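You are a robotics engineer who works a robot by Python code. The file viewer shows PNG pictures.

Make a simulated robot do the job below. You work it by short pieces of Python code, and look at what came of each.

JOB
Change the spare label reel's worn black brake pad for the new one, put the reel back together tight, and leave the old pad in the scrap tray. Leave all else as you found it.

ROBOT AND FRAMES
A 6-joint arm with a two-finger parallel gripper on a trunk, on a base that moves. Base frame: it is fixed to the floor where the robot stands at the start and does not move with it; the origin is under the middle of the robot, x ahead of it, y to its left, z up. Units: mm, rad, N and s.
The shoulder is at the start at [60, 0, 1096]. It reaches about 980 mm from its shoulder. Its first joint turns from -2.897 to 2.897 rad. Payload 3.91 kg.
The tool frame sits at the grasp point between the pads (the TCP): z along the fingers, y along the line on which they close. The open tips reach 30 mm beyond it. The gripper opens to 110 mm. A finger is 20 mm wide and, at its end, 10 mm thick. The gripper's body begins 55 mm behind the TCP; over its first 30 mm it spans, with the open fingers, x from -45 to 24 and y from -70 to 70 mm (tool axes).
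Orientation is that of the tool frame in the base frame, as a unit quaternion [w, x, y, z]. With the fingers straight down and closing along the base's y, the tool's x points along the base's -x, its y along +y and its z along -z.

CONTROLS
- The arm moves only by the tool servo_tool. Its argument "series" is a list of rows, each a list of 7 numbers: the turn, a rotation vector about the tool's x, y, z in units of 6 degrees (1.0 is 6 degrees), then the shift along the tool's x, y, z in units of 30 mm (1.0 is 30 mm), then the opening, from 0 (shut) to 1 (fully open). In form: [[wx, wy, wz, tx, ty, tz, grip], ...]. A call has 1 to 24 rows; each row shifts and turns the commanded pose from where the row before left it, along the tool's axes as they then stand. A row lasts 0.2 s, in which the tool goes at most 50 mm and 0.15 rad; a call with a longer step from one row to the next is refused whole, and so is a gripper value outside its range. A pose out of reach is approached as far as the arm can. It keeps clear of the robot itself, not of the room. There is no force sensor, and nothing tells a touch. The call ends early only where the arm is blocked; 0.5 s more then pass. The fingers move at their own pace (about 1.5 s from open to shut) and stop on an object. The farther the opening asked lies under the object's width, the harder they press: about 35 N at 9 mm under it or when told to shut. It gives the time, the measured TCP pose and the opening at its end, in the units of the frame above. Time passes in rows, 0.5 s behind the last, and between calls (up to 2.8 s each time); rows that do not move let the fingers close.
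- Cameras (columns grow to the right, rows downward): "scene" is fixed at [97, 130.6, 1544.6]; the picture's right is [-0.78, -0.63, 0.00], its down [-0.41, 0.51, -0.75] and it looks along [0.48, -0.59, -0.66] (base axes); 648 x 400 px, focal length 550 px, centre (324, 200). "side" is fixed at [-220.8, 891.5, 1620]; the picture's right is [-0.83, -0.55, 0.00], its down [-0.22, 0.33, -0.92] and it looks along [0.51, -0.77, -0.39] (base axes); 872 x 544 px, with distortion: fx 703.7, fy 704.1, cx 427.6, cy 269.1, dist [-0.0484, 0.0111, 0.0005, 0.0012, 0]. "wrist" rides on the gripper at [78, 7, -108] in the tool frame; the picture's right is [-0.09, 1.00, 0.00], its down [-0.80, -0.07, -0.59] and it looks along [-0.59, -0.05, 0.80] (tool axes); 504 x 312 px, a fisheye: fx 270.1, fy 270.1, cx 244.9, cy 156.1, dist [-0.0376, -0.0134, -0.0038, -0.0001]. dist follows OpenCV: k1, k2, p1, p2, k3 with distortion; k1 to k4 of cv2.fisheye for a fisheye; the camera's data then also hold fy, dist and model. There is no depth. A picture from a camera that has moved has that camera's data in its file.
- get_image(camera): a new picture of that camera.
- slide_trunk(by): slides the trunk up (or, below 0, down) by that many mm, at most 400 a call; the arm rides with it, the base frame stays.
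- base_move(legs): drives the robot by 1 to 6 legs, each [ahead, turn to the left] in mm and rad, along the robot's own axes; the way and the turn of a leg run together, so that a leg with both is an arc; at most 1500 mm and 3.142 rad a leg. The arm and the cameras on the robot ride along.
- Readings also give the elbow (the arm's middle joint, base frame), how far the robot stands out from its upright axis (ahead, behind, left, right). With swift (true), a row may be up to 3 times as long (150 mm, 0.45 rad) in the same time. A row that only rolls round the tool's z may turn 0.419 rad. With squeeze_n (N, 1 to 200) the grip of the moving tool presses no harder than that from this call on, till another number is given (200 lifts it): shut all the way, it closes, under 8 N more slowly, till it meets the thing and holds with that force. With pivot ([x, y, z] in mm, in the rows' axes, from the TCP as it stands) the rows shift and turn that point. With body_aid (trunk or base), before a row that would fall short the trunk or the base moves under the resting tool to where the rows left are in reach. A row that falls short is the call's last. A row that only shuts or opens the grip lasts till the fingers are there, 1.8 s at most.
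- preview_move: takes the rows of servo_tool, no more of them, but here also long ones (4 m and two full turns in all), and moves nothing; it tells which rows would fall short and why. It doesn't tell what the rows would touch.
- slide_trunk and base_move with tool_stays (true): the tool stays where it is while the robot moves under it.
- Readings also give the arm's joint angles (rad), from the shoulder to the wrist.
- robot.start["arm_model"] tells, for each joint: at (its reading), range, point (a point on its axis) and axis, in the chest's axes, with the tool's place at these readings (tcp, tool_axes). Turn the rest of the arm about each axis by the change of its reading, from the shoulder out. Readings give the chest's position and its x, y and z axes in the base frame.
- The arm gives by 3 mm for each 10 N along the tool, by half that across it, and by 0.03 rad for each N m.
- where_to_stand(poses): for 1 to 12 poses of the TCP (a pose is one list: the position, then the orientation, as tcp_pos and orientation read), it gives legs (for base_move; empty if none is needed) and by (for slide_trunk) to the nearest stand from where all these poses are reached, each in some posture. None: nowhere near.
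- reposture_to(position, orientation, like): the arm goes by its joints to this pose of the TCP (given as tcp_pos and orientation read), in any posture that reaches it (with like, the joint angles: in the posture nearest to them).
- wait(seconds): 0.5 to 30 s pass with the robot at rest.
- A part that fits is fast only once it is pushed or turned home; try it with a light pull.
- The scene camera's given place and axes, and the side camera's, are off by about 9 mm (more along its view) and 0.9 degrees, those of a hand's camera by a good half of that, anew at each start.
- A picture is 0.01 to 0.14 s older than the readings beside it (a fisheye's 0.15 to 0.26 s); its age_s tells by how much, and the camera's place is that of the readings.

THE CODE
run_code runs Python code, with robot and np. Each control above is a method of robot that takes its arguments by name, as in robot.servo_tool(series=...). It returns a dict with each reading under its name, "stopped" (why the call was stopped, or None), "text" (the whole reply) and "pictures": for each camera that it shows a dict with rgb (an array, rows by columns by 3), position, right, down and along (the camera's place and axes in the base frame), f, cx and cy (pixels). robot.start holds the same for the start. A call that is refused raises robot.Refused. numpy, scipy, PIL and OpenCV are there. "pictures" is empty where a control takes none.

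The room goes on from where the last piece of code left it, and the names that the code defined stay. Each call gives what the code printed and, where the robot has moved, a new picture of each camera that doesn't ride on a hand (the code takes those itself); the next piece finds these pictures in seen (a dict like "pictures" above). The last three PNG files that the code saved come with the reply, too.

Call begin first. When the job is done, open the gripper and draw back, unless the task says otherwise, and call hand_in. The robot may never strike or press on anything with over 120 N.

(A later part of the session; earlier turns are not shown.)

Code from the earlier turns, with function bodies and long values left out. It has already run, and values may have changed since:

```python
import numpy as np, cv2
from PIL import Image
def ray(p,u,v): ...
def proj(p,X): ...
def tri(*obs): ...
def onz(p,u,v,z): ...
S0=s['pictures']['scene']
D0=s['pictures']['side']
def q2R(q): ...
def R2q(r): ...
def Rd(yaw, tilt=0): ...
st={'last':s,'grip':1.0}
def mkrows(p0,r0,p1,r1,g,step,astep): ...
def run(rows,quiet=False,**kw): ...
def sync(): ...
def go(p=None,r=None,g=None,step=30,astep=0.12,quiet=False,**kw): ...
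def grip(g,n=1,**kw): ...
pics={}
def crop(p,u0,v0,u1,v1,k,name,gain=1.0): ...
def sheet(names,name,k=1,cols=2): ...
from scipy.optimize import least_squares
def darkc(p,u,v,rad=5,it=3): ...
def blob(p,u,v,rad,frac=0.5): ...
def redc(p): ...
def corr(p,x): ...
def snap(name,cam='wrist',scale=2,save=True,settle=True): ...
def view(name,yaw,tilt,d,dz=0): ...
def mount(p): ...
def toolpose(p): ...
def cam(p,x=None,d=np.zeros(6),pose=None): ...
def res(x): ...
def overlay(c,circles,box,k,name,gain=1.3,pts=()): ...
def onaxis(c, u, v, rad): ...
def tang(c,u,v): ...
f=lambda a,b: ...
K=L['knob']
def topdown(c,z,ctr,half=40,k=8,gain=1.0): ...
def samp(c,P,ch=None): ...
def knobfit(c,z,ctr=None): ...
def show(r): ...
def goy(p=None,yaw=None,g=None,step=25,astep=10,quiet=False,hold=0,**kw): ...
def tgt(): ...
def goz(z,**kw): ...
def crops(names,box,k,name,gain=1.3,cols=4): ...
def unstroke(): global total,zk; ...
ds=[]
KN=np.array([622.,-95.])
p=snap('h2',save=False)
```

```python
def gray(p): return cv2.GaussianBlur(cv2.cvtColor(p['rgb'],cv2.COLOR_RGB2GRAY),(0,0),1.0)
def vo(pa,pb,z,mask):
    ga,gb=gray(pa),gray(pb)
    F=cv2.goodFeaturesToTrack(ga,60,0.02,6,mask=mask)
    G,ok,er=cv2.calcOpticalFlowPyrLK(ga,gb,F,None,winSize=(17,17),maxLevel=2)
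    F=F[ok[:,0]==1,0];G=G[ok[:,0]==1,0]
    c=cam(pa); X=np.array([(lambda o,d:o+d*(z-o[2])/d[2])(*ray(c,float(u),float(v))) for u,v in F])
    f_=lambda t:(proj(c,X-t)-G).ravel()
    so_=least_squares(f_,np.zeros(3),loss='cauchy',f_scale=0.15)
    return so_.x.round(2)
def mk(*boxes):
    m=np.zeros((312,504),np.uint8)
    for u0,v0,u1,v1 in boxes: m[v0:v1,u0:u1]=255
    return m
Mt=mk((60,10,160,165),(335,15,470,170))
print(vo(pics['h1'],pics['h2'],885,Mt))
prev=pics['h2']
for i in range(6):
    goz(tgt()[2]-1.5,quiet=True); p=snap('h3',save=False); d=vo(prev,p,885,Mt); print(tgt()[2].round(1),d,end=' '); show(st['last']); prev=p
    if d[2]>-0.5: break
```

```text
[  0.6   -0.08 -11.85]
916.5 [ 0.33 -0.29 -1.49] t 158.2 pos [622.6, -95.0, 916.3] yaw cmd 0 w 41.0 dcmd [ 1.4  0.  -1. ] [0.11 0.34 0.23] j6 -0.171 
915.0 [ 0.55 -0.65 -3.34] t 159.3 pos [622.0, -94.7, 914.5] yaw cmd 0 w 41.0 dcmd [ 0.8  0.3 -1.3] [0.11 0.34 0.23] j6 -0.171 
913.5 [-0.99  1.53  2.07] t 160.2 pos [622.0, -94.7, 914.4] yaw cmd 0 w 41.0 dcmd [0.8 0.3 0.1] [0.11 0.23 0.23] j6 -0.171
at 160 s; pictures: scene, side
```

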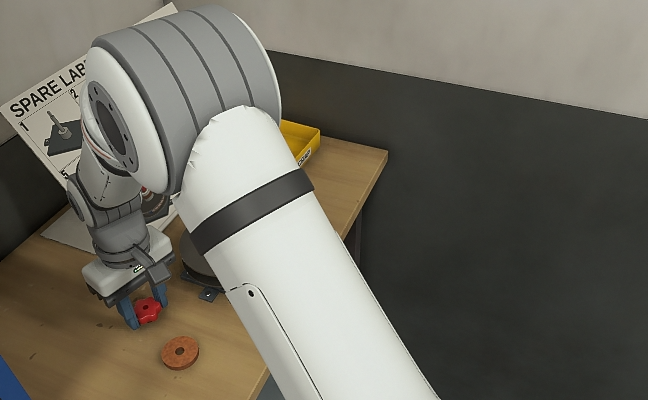

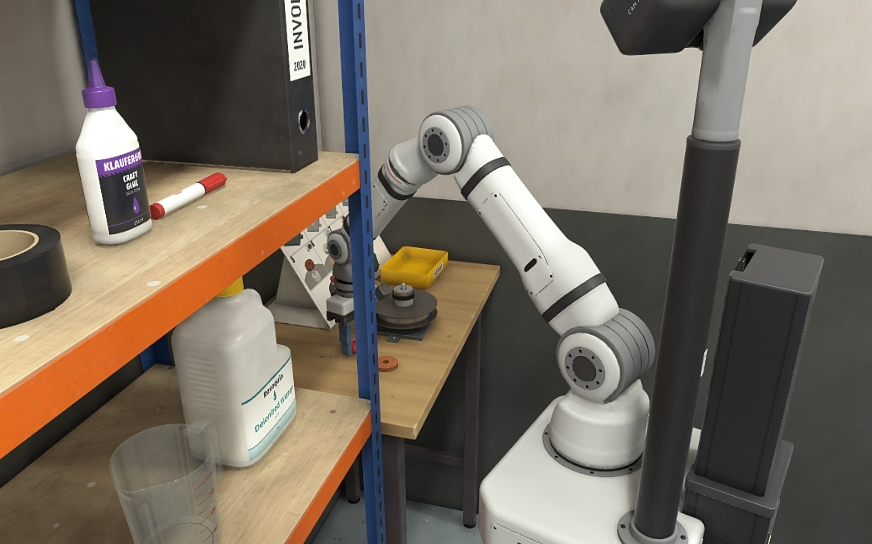

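```python
goz(tgt()[2]-1.0)
z_=st['last']['tcp_pos'][2]
if z_>913.9:
    goz(914.2); grip(56/110); p=snap('h4',save=False)
    goz(960,step=10); snap('h5',save=False); show(st['last'])
    goz(1040); snap('h6',save=False); show(st['last'])
    sheet(['h4','h5'],'a',1.6)
```

```text
t 160.5 pos [622.0, -94.7, 914.4] yaw cmd 0 w 41.0 dcmd [0.8 0.3 1.1] [0.11 0.23 0.23] j6 -0.171 
t 160.9 pos [622.0, -94.7, 914.4] yaw cmd 0 w 41.0 dcmd [ 0.8  0.3 -0.6] [0.11 0.23 0.23] j6 -0.171 
t 161.7 pos [622.4, -94.7, 914.0] yaw cmd 0 w 55.6 dcmd [ 1.2  0.3 -1. ] [0.11 0.34 0.23] j6 -0.171 
t 163.6 pos [622.3, -94.6, 960.2] yaw cmd 0 w 55.6 dcmd [ 1.1  0.4 -0.6] [0.11 0.34 0.23] j6 -0.171 
t 164.1 pos [622.4, -94.6, 960.0] yaw cmd 0 w 55.6 dcmd [ 1.2  0.4 -0.8] [0.11 0.34 0.23] j6 -0.171 
t 165.4 pos [622.5, -94.4, 1040.8] yaw cmd 0 w 55.6 dcmd [1.3 0.6 0. ] [0.11 0.23 0.23] j6 -0.169 
t 165.9 pos [623.0, -94.3, 1040.5] yaw cmd 0 w 55.6 dcmd [ 1.8  0.7 -0.3] [0.11 0.34 0.23] j6 -0.169
at 166 s; pictures: scene, side, a.png
```

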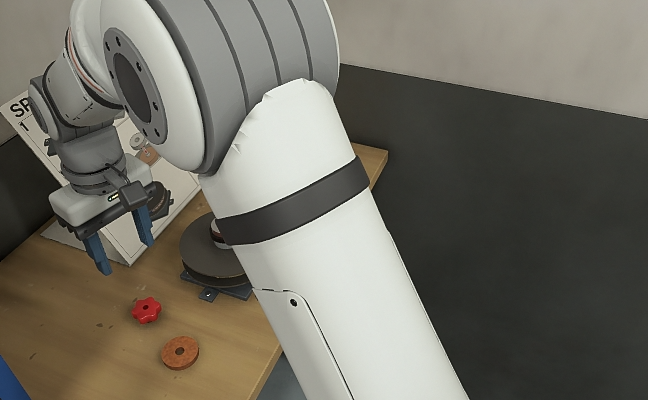

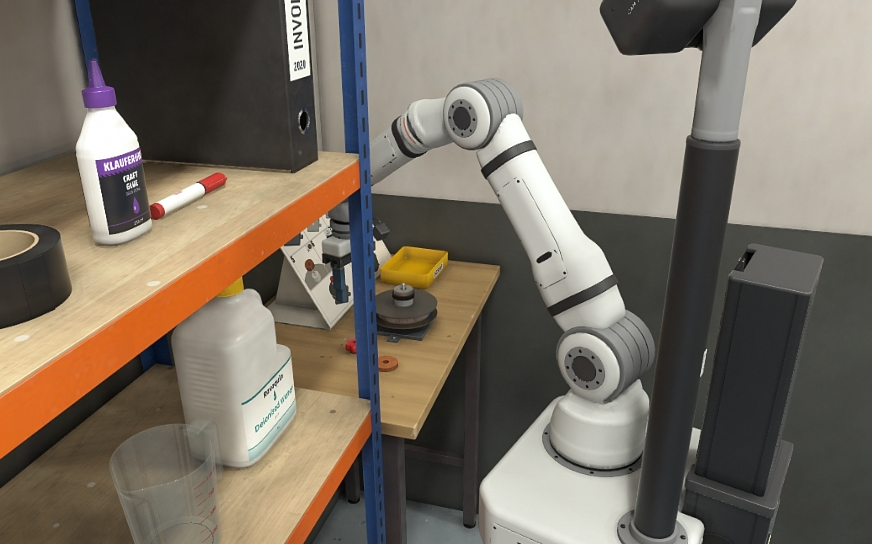

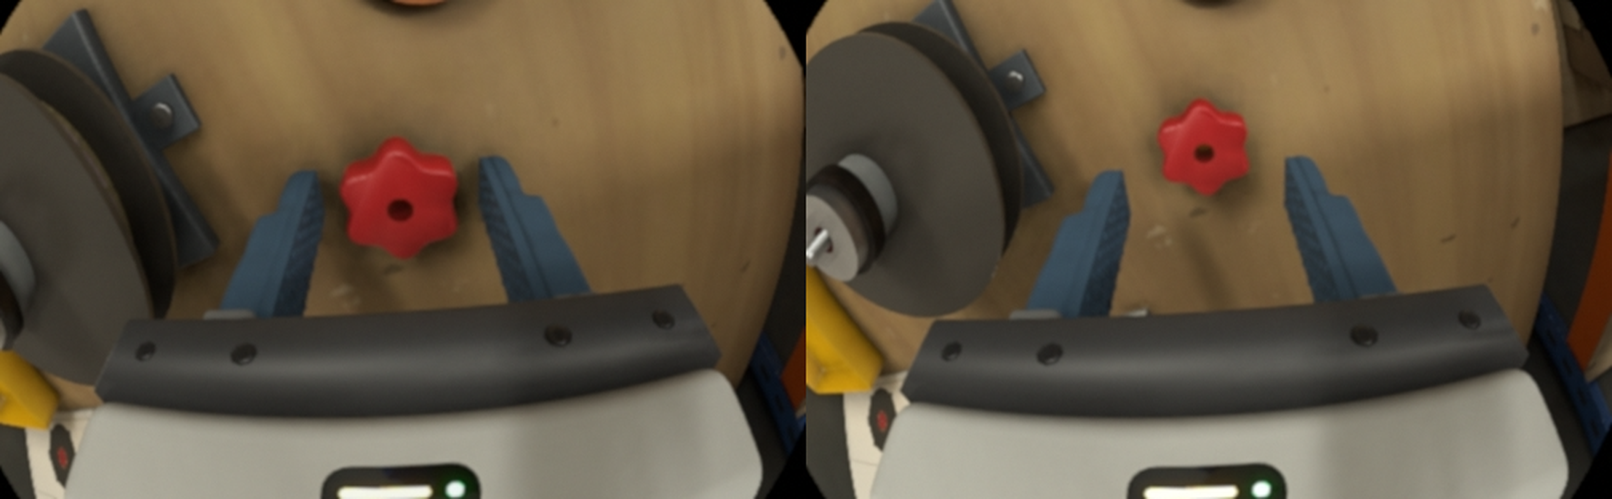

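```python
goy([K[0],K[1],1040],g=62/110)
p=snap('a0',save=False); show(st['last'])
goy([K[0],K[1],1005],step=10)
goy([K[0],K[1],994.0],step=4)
p=snap('a1',save=False); show(st['last'])
A=overlay(cam(pics['a0']),[(K[0],K[1],971.7,21.4),(K[0],K[1],971.7,5.5)],(185,40,315,170),6,None,1.2)
B=overlay(cam(pics['a1']),[(K[0],K[1],971.7,21.4),(K[0],K[1],971.7,5.5)],(185,50,315,180),6,None,1.2)
Image.fromarray(np.hstack([A,B])).save('a.png')
snap('s',cam='scene',save=False); crop(pics['s'],180,170,280,270,8,'b',1.4)
```

```text
t 167.7 pos [603.0, -245.1, 1039.8] yaw cmd 0 w 62.1 dcmd [ 1.4  0.8 -1. ] [0.11 0.23 0.23] j6 -0.431 
t 168.2 pos [603.2, -245.4, 1039.5] yaw cmd 0 w 62.1 dcmd [ 1.6  0.5 -1.3] [0.   0.23 0.23] j6 -0.429 
t 169.4 pos [602.3, -244.3, 1005.5] yaw cmd 0 w 62.1 dcmd [ 0.7  1.6 -0.3] [0.   0.23 0.23] j6 -0.428 
t 170.5 pos [601.6, -245.4, 993.7] yaw cmd 0 w 62.1 dcmd [ 0.   0.5 -1.1] [0.   0.23 0.23] j6 -0.428 
t 171.0 pos [601.7, -245.5, 994.0] yaw cmd 0 w 62.1 dcmd [ 0.1  0.4 -0.8] [0.   0.23 0.23] j6 -0.428
at 171 s; pictures: scene, side, a.png, b.png
```

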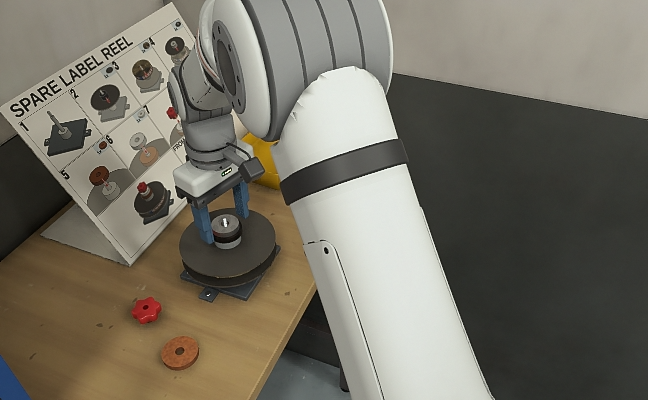

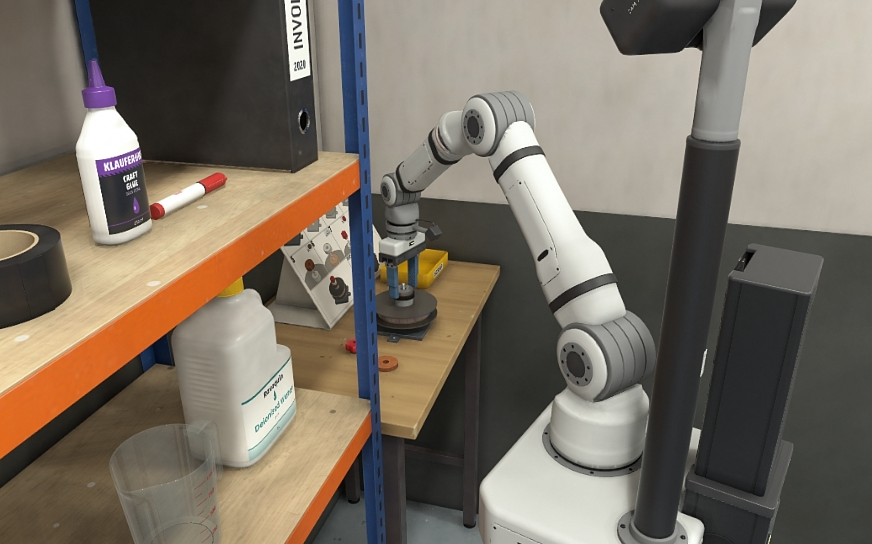

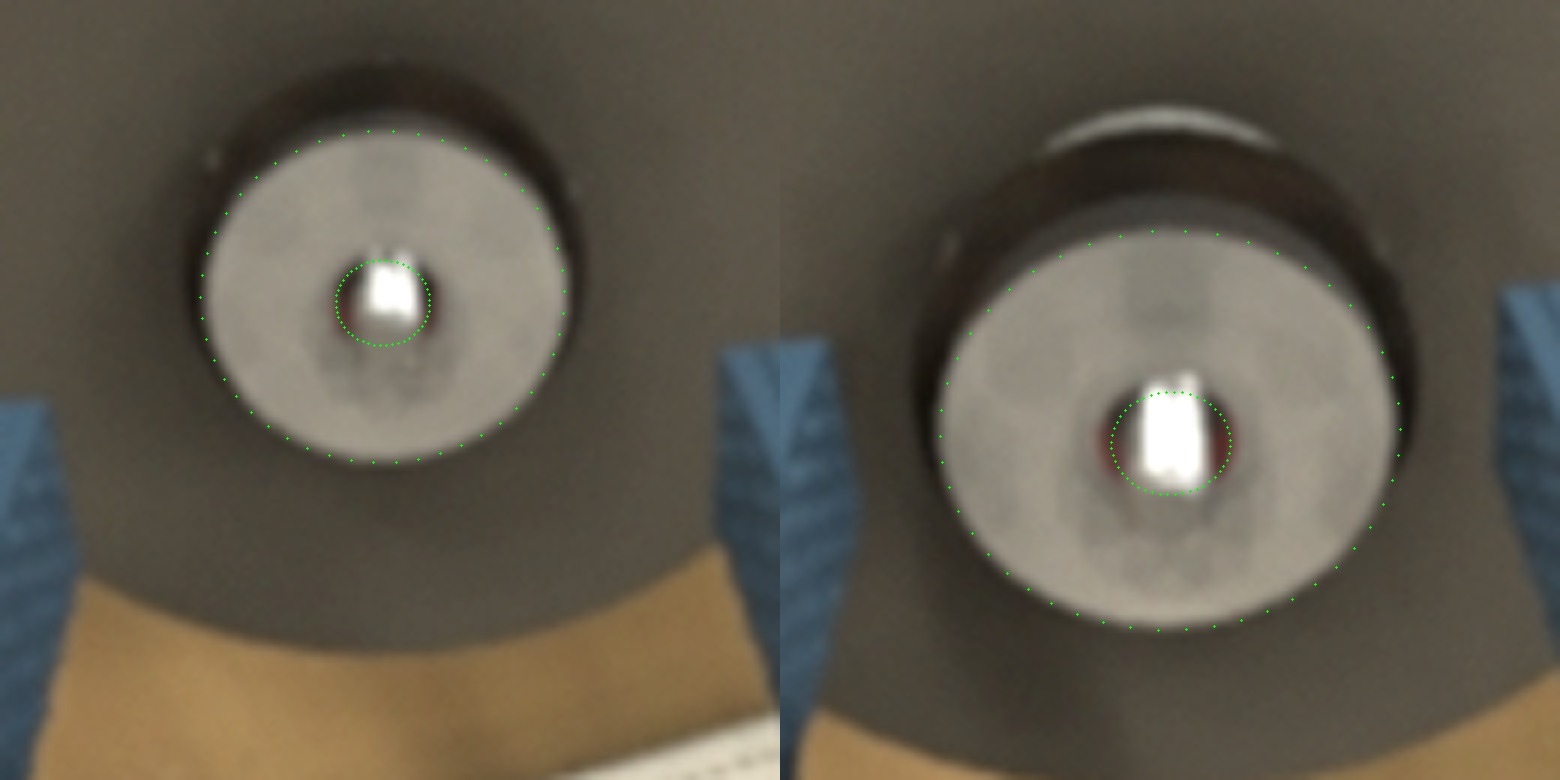

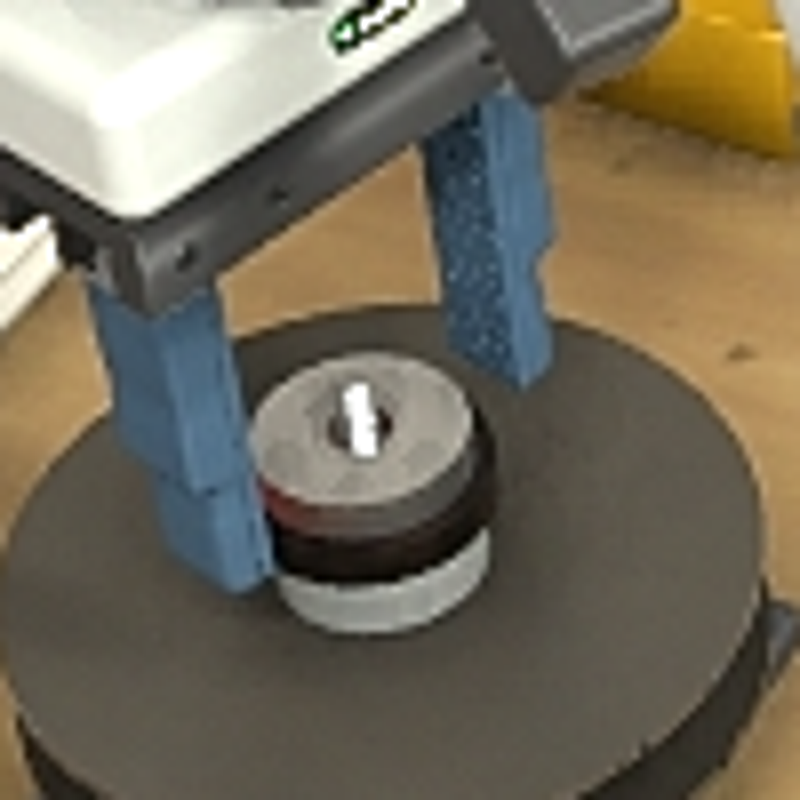

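```python
r=grip(0.0); snap('a2',save=False)
if 40<r['width']<44:
    goz(998,step=2); snap('a3',save=False)
    goz(1030,step=5); snap('a4',save=False); show(st['last'])
    crops(['a2','a3','a4'],(185,50,315,180),4,'a',cols=3)
snap('s',cam='scene',save=False); crop(pics['s'],180,170,280,270,8,'b',1.4)
```

```text
t 172.6 pos [603.0, -244.8, 994.2] yaw cmd 0 w 39.3 dcmd [ 1.4  1.1 -0.6] [0.   0.23 0.23] j6 -0.428
at 174 s; pictures: scene, side, b.png
```

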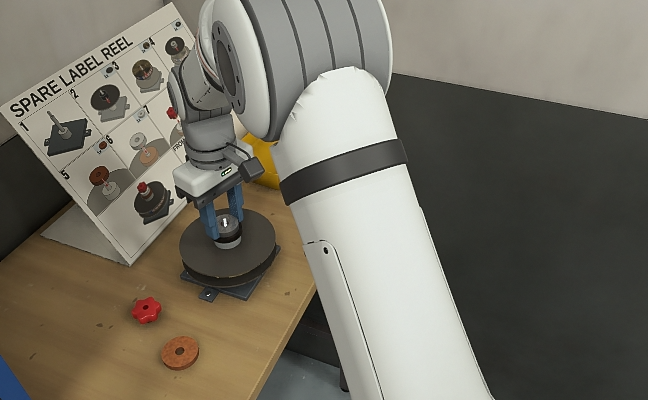

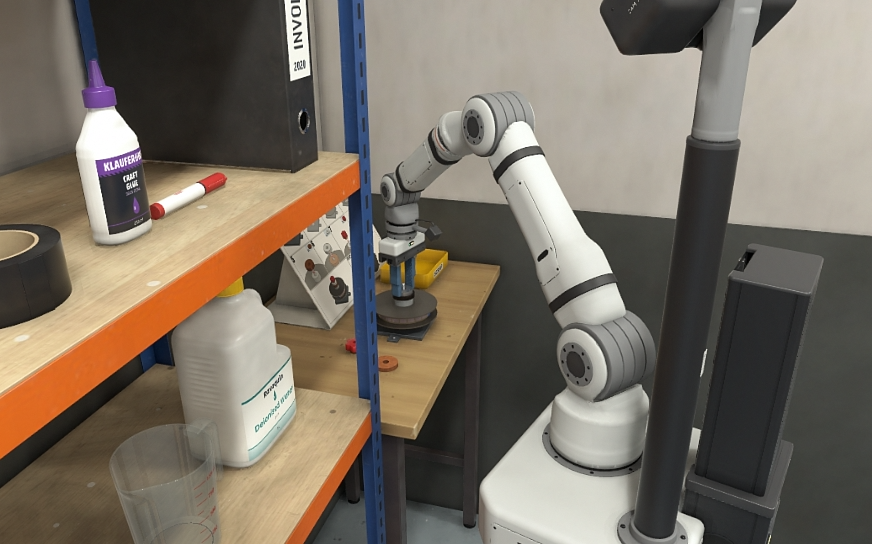

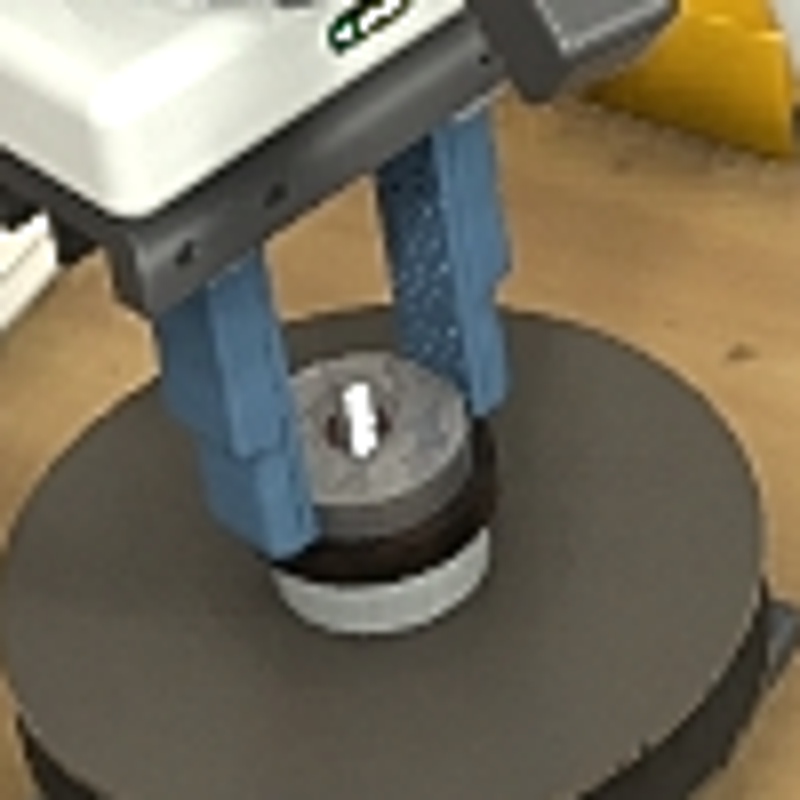

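```python
goz(998,step=2); snap('a3',save=False)
if st['last']['tcp_pos'][2]>996:
    goz(1030,step=5); snap('a4',save=False); show(st['last'])
    crops(['a2','a3','a4'],(185,50,315,180),4,'a',cols=3)
snap('s',cam='scene',save=False); crop(pics['s'],180,170,280,270,8,'b',1.4)
```

```text
t 174.4 pos [602.2, -245.7, 998.1] yaw cmd 0 w 39.3 dcmd [ 0.6  0.2 -0.7] [0.   0.23 0.23] j6 -0.428 
t 176.7 pos [603.6, -245.3, 1030.2] yaw cmd 0 w 39.3 dcmd [ 2.   0.6 -0.6] [0.   0.23 0.23] j6 -0.428 
t 177.2 pos [603.7, -245.4, 1029.7] yaw cmd 0 w 39.3 dcmd [ 2.1  0.5 -1.1] [0.   0.23 0.23] j6 -0.428
at 178 s; pictures: scene, side, a.png, b.png
```

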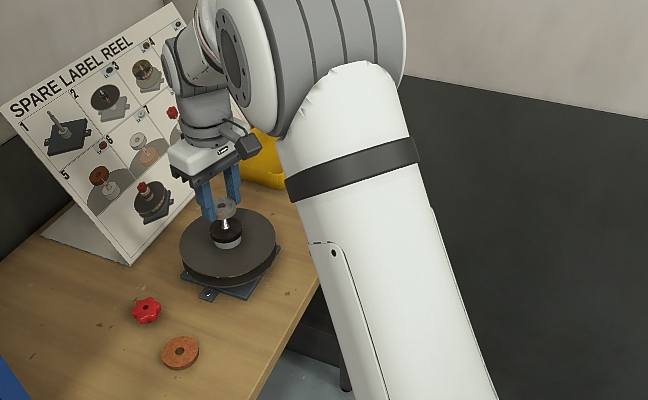

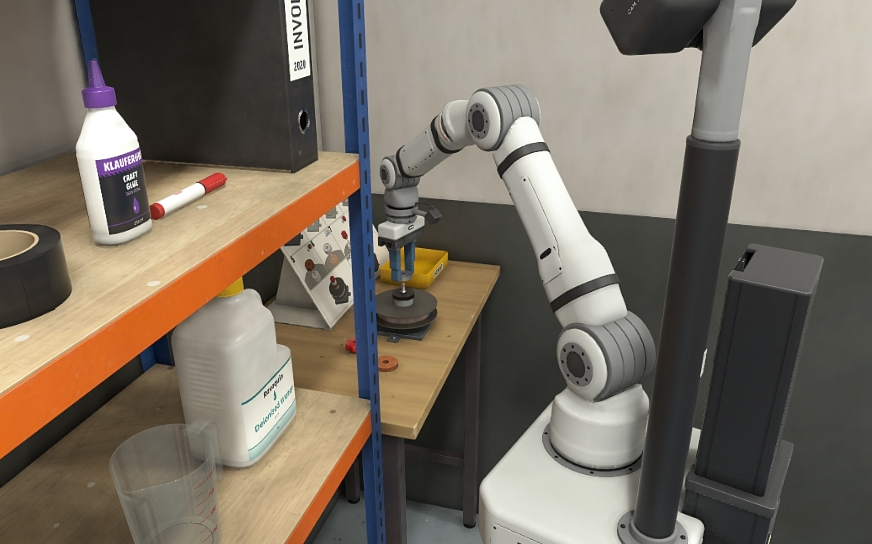

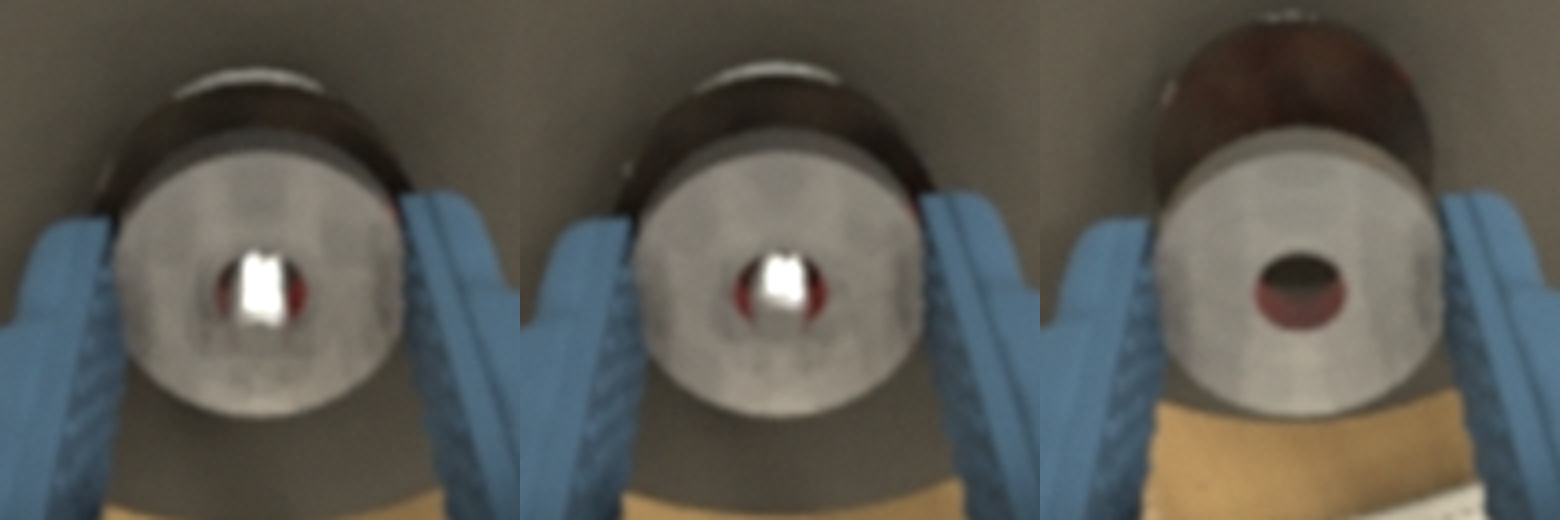

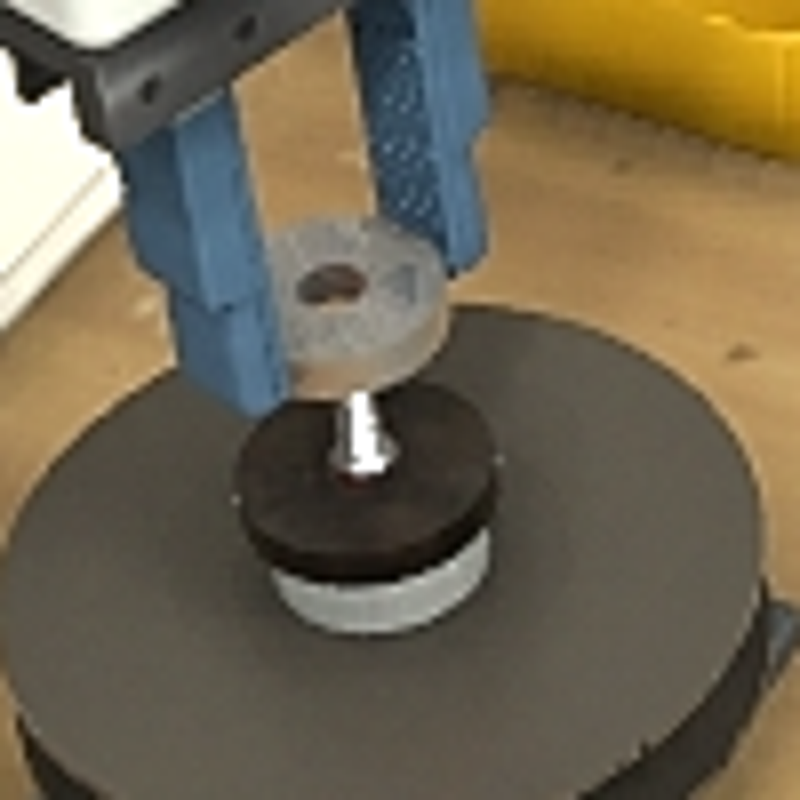

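```python
WA=np.array([568.,-388.])
goz(1045); goy([WA[0],WA[1],1045])
snap('b0',save=False)
goy([WA[0],WA[1],925],step=20); goz(916,step=3)
def lower(z0,z1,dz=1.5):
    for z in np.arange(z0,z1-1e-6,-dz):
        goz(z,quiet=True); r=st['last']; print(round(z,1),r['tcp_pos'],r['width'],r['joint angles'][1:6])
lower(914.5,910,1.5)
snap('b1',save=False); sheet(['b0','b1'],'a',1.6)
```

```text
t 178.2 pos [601.4, -245.6, 1044.9] yaw cmd 0 w 39.3 dcmd [-0.2  0.3 -0.9] [0.   0.23 0.23] j6 -0.429 
t 179.9 pos [568.9, -387.0, 1045.8] yaw cmd 0 w 39.3 dcmd [1.7 1.  0. ] [0.   0.23 0.23] j6 -0.653 
t 182.0 pos [568.4, -387.3, 927.2] yaw cmd 0 w 39.3 dcmd [1.2 0.7 1.4] [0.   0.23 0.23] j6 -0.654 
t 183.1 pos [567.1, -388.1, 916.9] yaw cmd 0 w 39.3 dcmd [-0.1 -0.1  0.1] [0.   0.23 0.23] j6 -0.653 
914.5 [567.5, -387.1, 914.4] 39.3 [0.867, 0.0, 1.391, -0.002, 0.887]
913.0 [567.7, -388.0, 914.1] 39.3 [0.871, 0.0, 1.389, -0.002, 0.885]
911.5 [568.5, -388.4, 912.5] 39.3 [0.873, 0.0, 1.389, -0.002, 0.883]
910.0 [568.4, -388.4, 912.4] 39.3 [0.873, 0.0, 1.389, 0.0, 0.881]
at 185 s; pictures: scene, side, a.png
```

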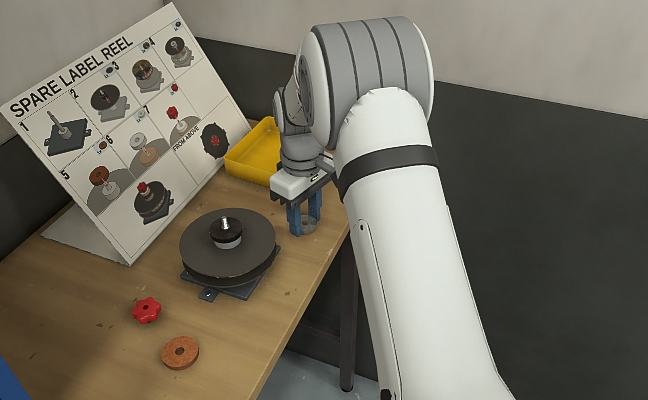

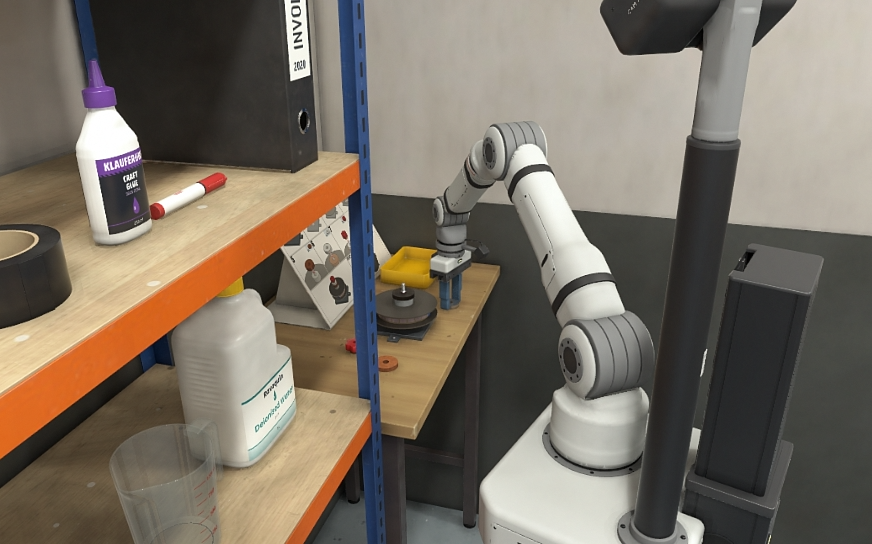

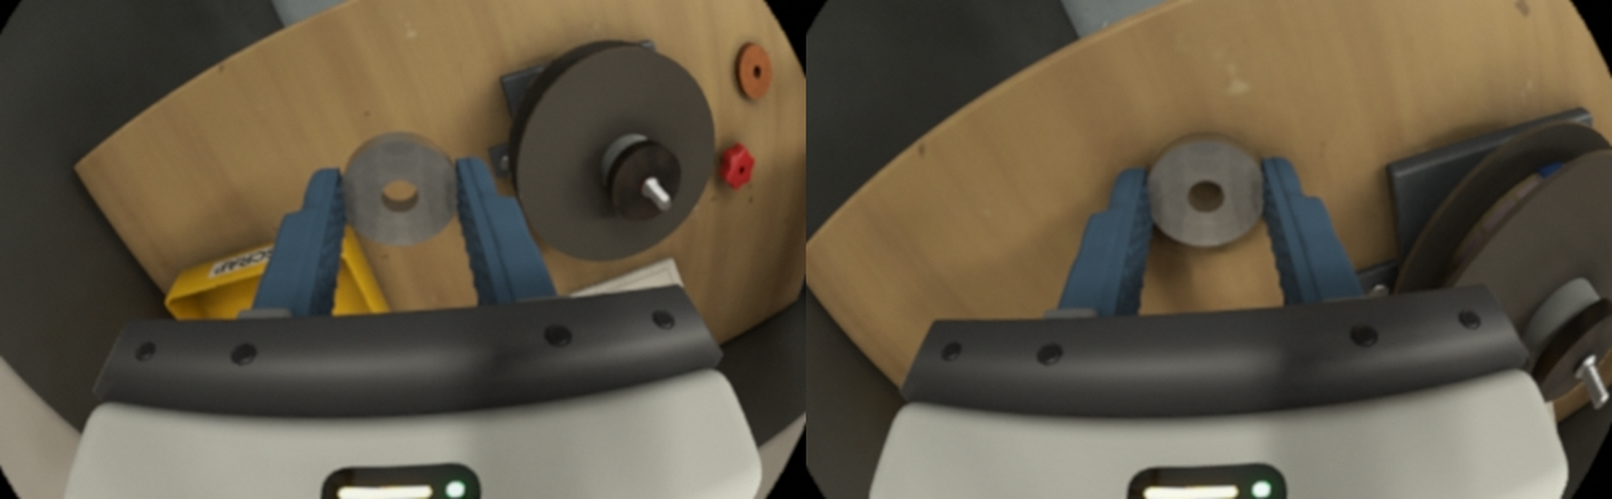

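```python
goz(912); grip(58/110); snap('b2',save=False); show(st['last'])
goz(950,step=10); snap('b3',save=False); show(st['last'])
goz(1045); snap('b4',save=False); show(st['last'])
goy([K[0],K[1],1045],g=68/110); goz(1025); snap('d0',save=False); show(st['last'])
goz(995,step=10); goz(983,step=4); snap('d1',save=False); show(st['last'])
sheet(['b2','b3'],'b',1.6)
A=overlay(cam(pics['d0']),[(K[0],K[1],962.3,24.8),(K[0],K[1],962.3,6)],(185,40,315,170),6,None,1.6)
B=overlay(cam(pics['d1']),[(K[0],K[1],962.3,24.8),(K[0],K[1],962.3,6)],(185,50,315,180),6,None,1.6)
Image.fromarray(np.hstack([A,B])).save('a.png')
```

```text
t 185.6 pos [568.4, -387.2, 912.1] yaw cmd 0 w 39.3 dcmd [ 1.2  0.8 -0.7] [0.   0.23 0.11] j6 -0.654 
t 186.4 pos [568.8, -387.3, 912.2] yaw cmd 0 w 58.3 dcmd [ 1.6  0.7 -0.6] [0.   0.23 0.23] j6 -0.654 
t 186.9 pos [568.7, -387.3, 912.2] yaw cmd 0 w 58.3 dcmd [ 1.5  0.7 -0.6] [0.   0.23 0.23] j6 -0.654 
t 188.1 pos [568.1, -388.6, 950.8] yaw cmd 0 w 58.3 dcmd [ 0.9 -0.6  0. ] [0.   0.23 0.23] j6 -0.656 
t 188.6 pos [568.2, -388.8, 950.7] yaw cmd 0 w 58.3 dcmd [ 1.  -0.8 -0.1] [0.   0.23 0.23] j6 -0.656 
t 189.9 pos [567.0, -387.0, 1046.0] yaw cmd 0 w 58.3 dcmd [-0.2  1.   0.2] [0.   0.23 0.23] j6 -0.654 
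t 190.4 pos [567.2, -387.0, 1046.1] yaw cmd 0 w 58.3 dcmd [-0.   1.   0.3] [0.   0.23 0.23] j6 -0.654 
t 192.0 pos [600.9, -245.1, 1045.1] yaw cmd 0 w 67.9 dcmd [-0.7  0.8 -0.7] [0.   0.34 0.23] j6 -0.426 
t 192.6 pos [601.1, -246.2, 1025.2] yaw cmd 0 w 67.9 dcmd [-0.5 -0.3 -0.6] [0.   0.23 0.23] j6 -0.429 
t 193.1 pos [601.1, -246.4, 1025.2] yaw cmd 0 w 67.9 dcmd [-0.5 -0.5 -0.6] [0.   0.23 0.23] j6 -0.429 
t 194.1 pos [602.4, -245.8, 995.4] yaw cmd 0 w 67.9 dcmd [ 0.8  0.1 -0.4] [0.   0.23 0.23] j6 -0.429 
t 195.1 pos [601.7, -246.4, 983.5] yaw cmd 0 w 67.9 dcmd [ 0.1 -0.5 -0.3] [0.   0.34 0.23] j6 -0.429 
t 195.6 pos [601.8, -246.5, 983.8] yaw cmd 0 w 67.9 dcmd [ 0.2 -0.6  0. ] [0.   0.23 0.23] j6 -0.429
at 196 s; pictures: scene, side, b.png, a.png
```

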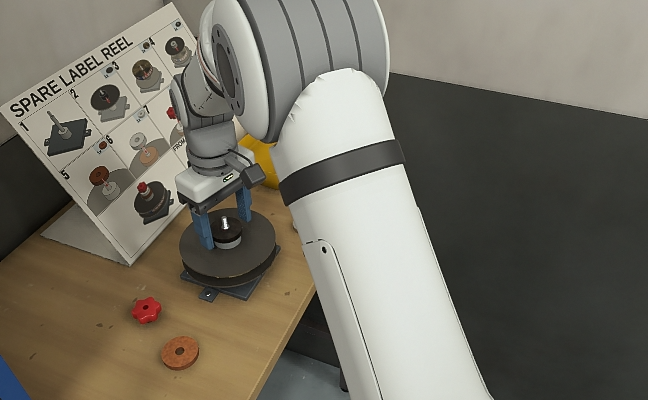

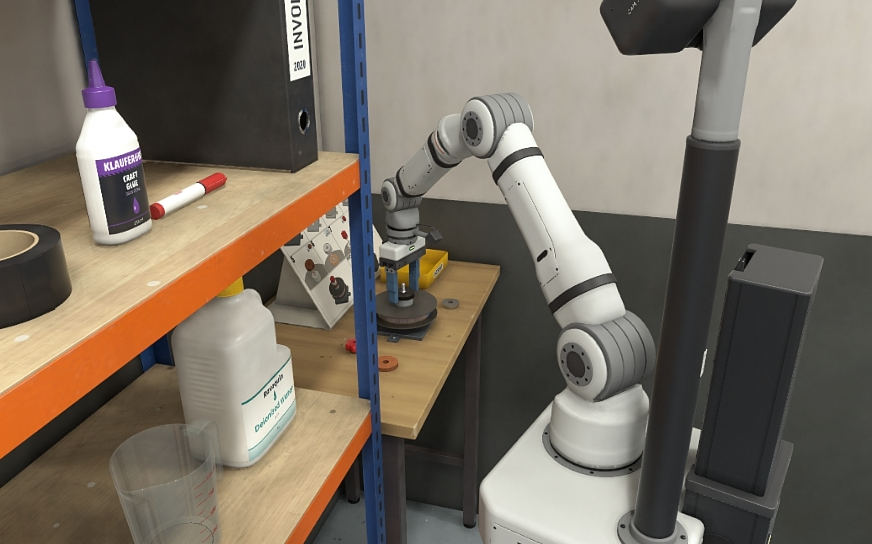

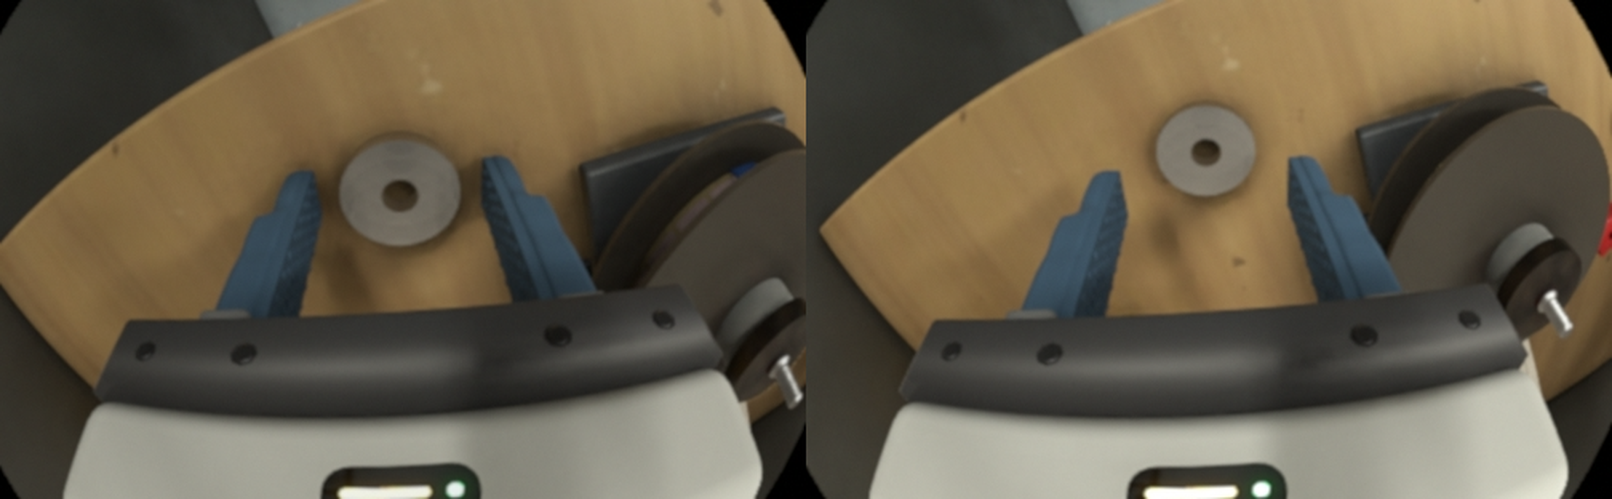

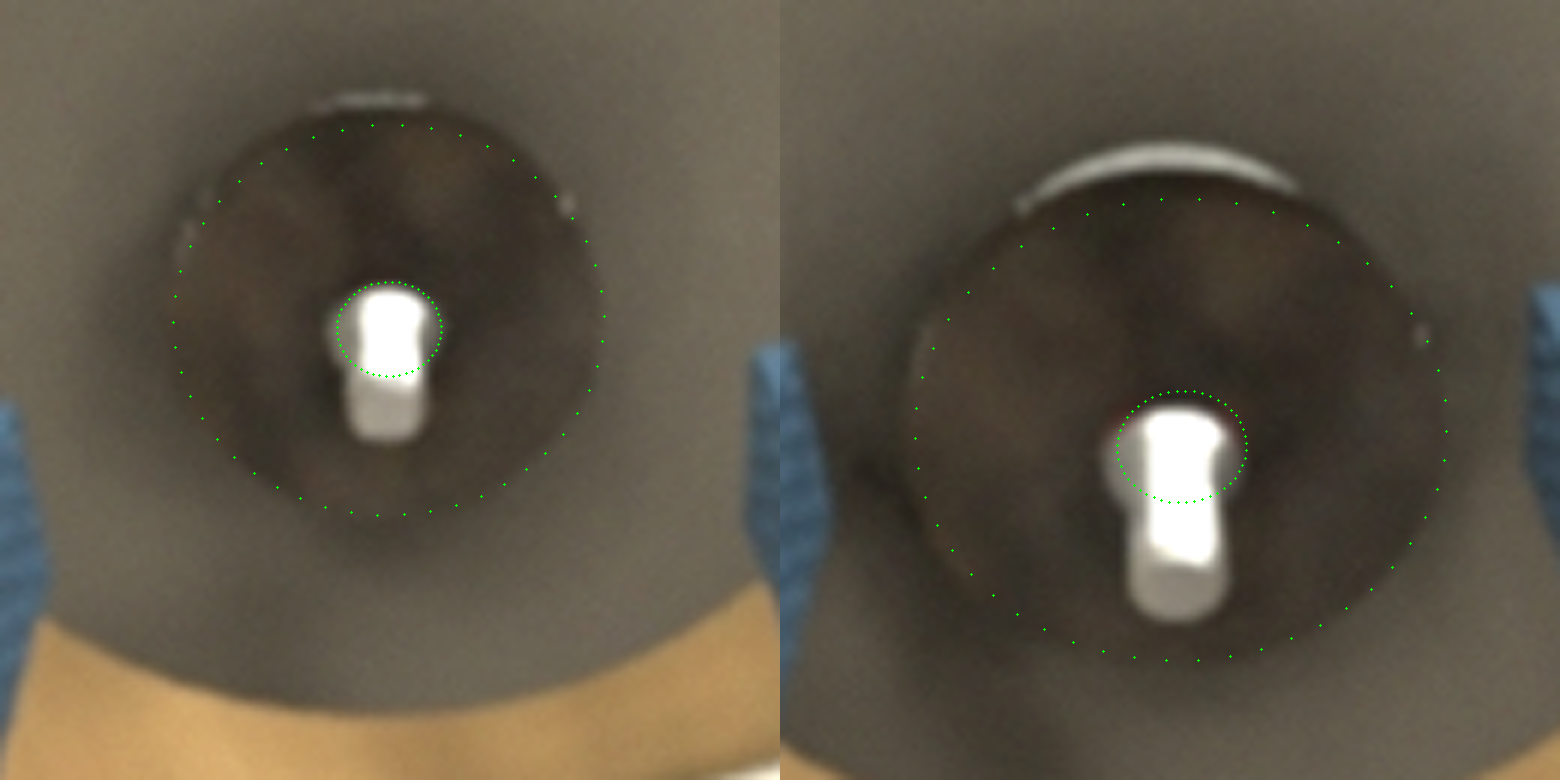

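```python
r=grip(0.0); snap('d2',save=False)
goz(987,step=1.5); snap('d3',save=False); show(st['last'])
if st['last']['tcp_pos'][2]>985.3:
    goz(1000,step=3);snap('d4',save=False); goz(1035,step=6); snap('d5',save=False); show(st['last'])
    crops(['d2','d3','d4','d5'],(185,50,315,180),4,'a',cols=2)
snap('s',cam='scene',save=False); crop(pics['s'],180,170,280,270,8,'b',1.4)
```

```text
t 196.8 pos [602.0, -245.7, 983.7] yaw cmd 0 w 46.6 dcmd [ 0.4  0.2 -0.1] [0.   0.34 0.23] j6 -0.429 
t 198.2 pos [602.7, -246.6, 986.9] yaw cmd 0 w 46.6 dcmd [ 1.1 -0.7 -0.9] [0.   0.34 0.23] j6 -0.429 
t 198.7 pos [602.7, -246.6, 987.0] yaw cmd 0 w 46.6 dcmd [ 1.1 -0.7 -0.8] [0.   0.34 0.23] j6 -0.429 
t 200.1 pos [601.8, -246.1, 1000.4] yaw cmd 0 w 46.6 dcmd [ 0.2 -0.2 -0.4] [0.   0.34 0.23] j6 -0.428 
t 202.2 pos [602.4, -244.5, 1036.1] yaw cmd 0 w 46.6 dcmd [0.8 1.4 0.3] [0.   0.23 0.23] j6 -0.428 
t 202.7 pos [602.5, -244.5, 1035.8] yaw cmd 0 w 46.6 dcmd [0.9 1.4 0. ] [0.   0.34 0.23] j6 -0.428
at 203 s; pictures: scene, side, a.png, b.png
```

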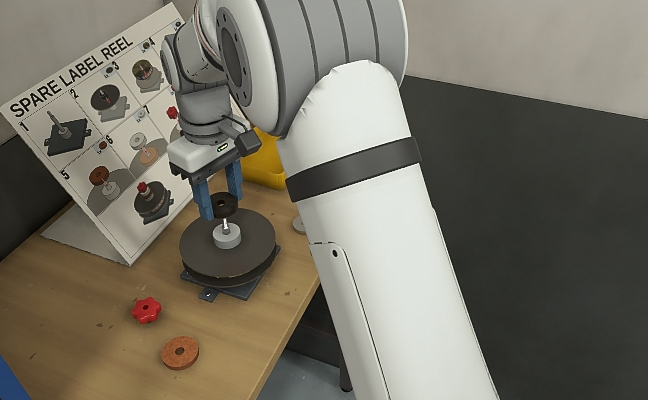

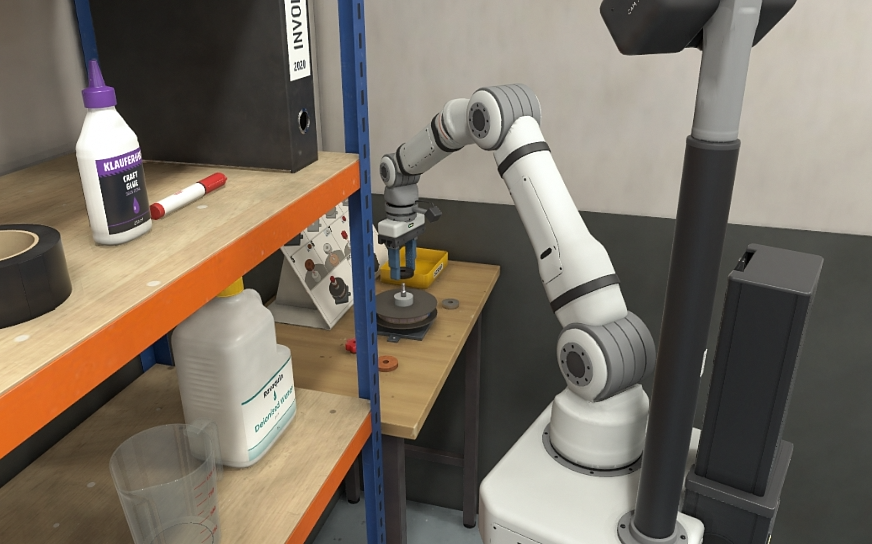

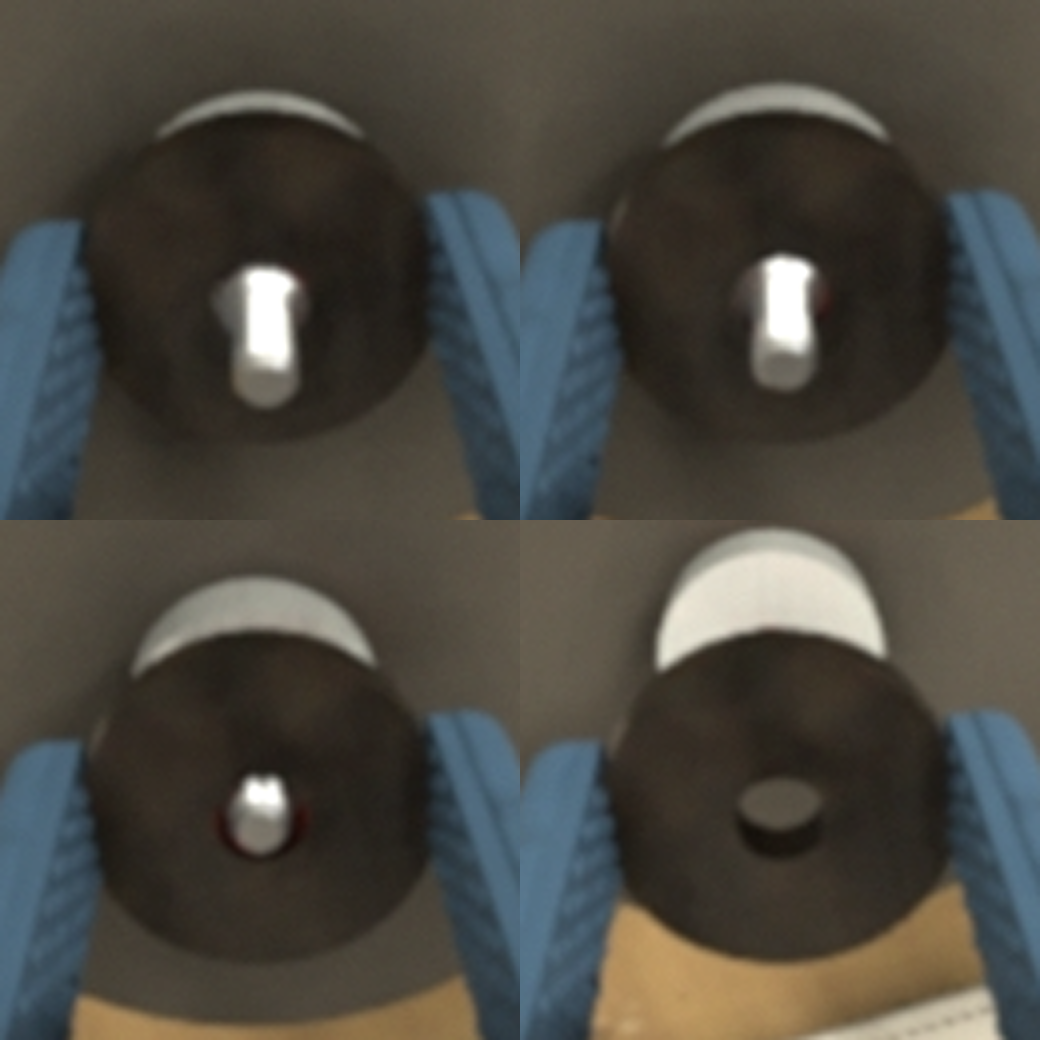

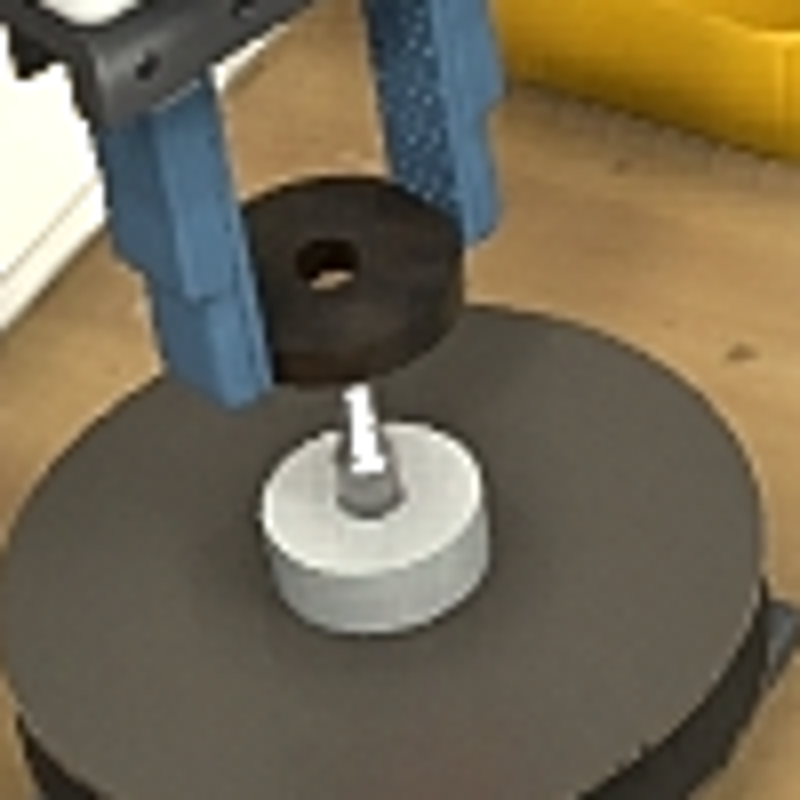

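```python
goz(1050); goy([700,-460,1050],yaw=14); p=snap('e0'); show(st['last'])
snap('s',cam='scene',save=False); crop(pics['s'],200,60,400,230,5,'b',1.2)
```

```text
t 203.8 pos [602.8, -245.9, 1050.2] yaw cmd 0 w 46.6 dcmd [ 1.2  0.  -0.6] [0.   0.34 0.23] j6 -0.428 
t 206.0 pos [684.0, -428.5, 1049.5] yaw cmd 14 w 46.6 dcmd [-15.2  31.5  -1.3] [-0.13  0.1  -1.83] j6 -0.813 
t 206.5 pos [684.3, -428.3, 1049.5] yaw cmd 14 w 46.6 dcmd [-14.9  31.7  -1.3] [-0.13  0.1  -1.83] j6 -0.812
at 207 s; pictures: scene, side, e0.png, b.png
```

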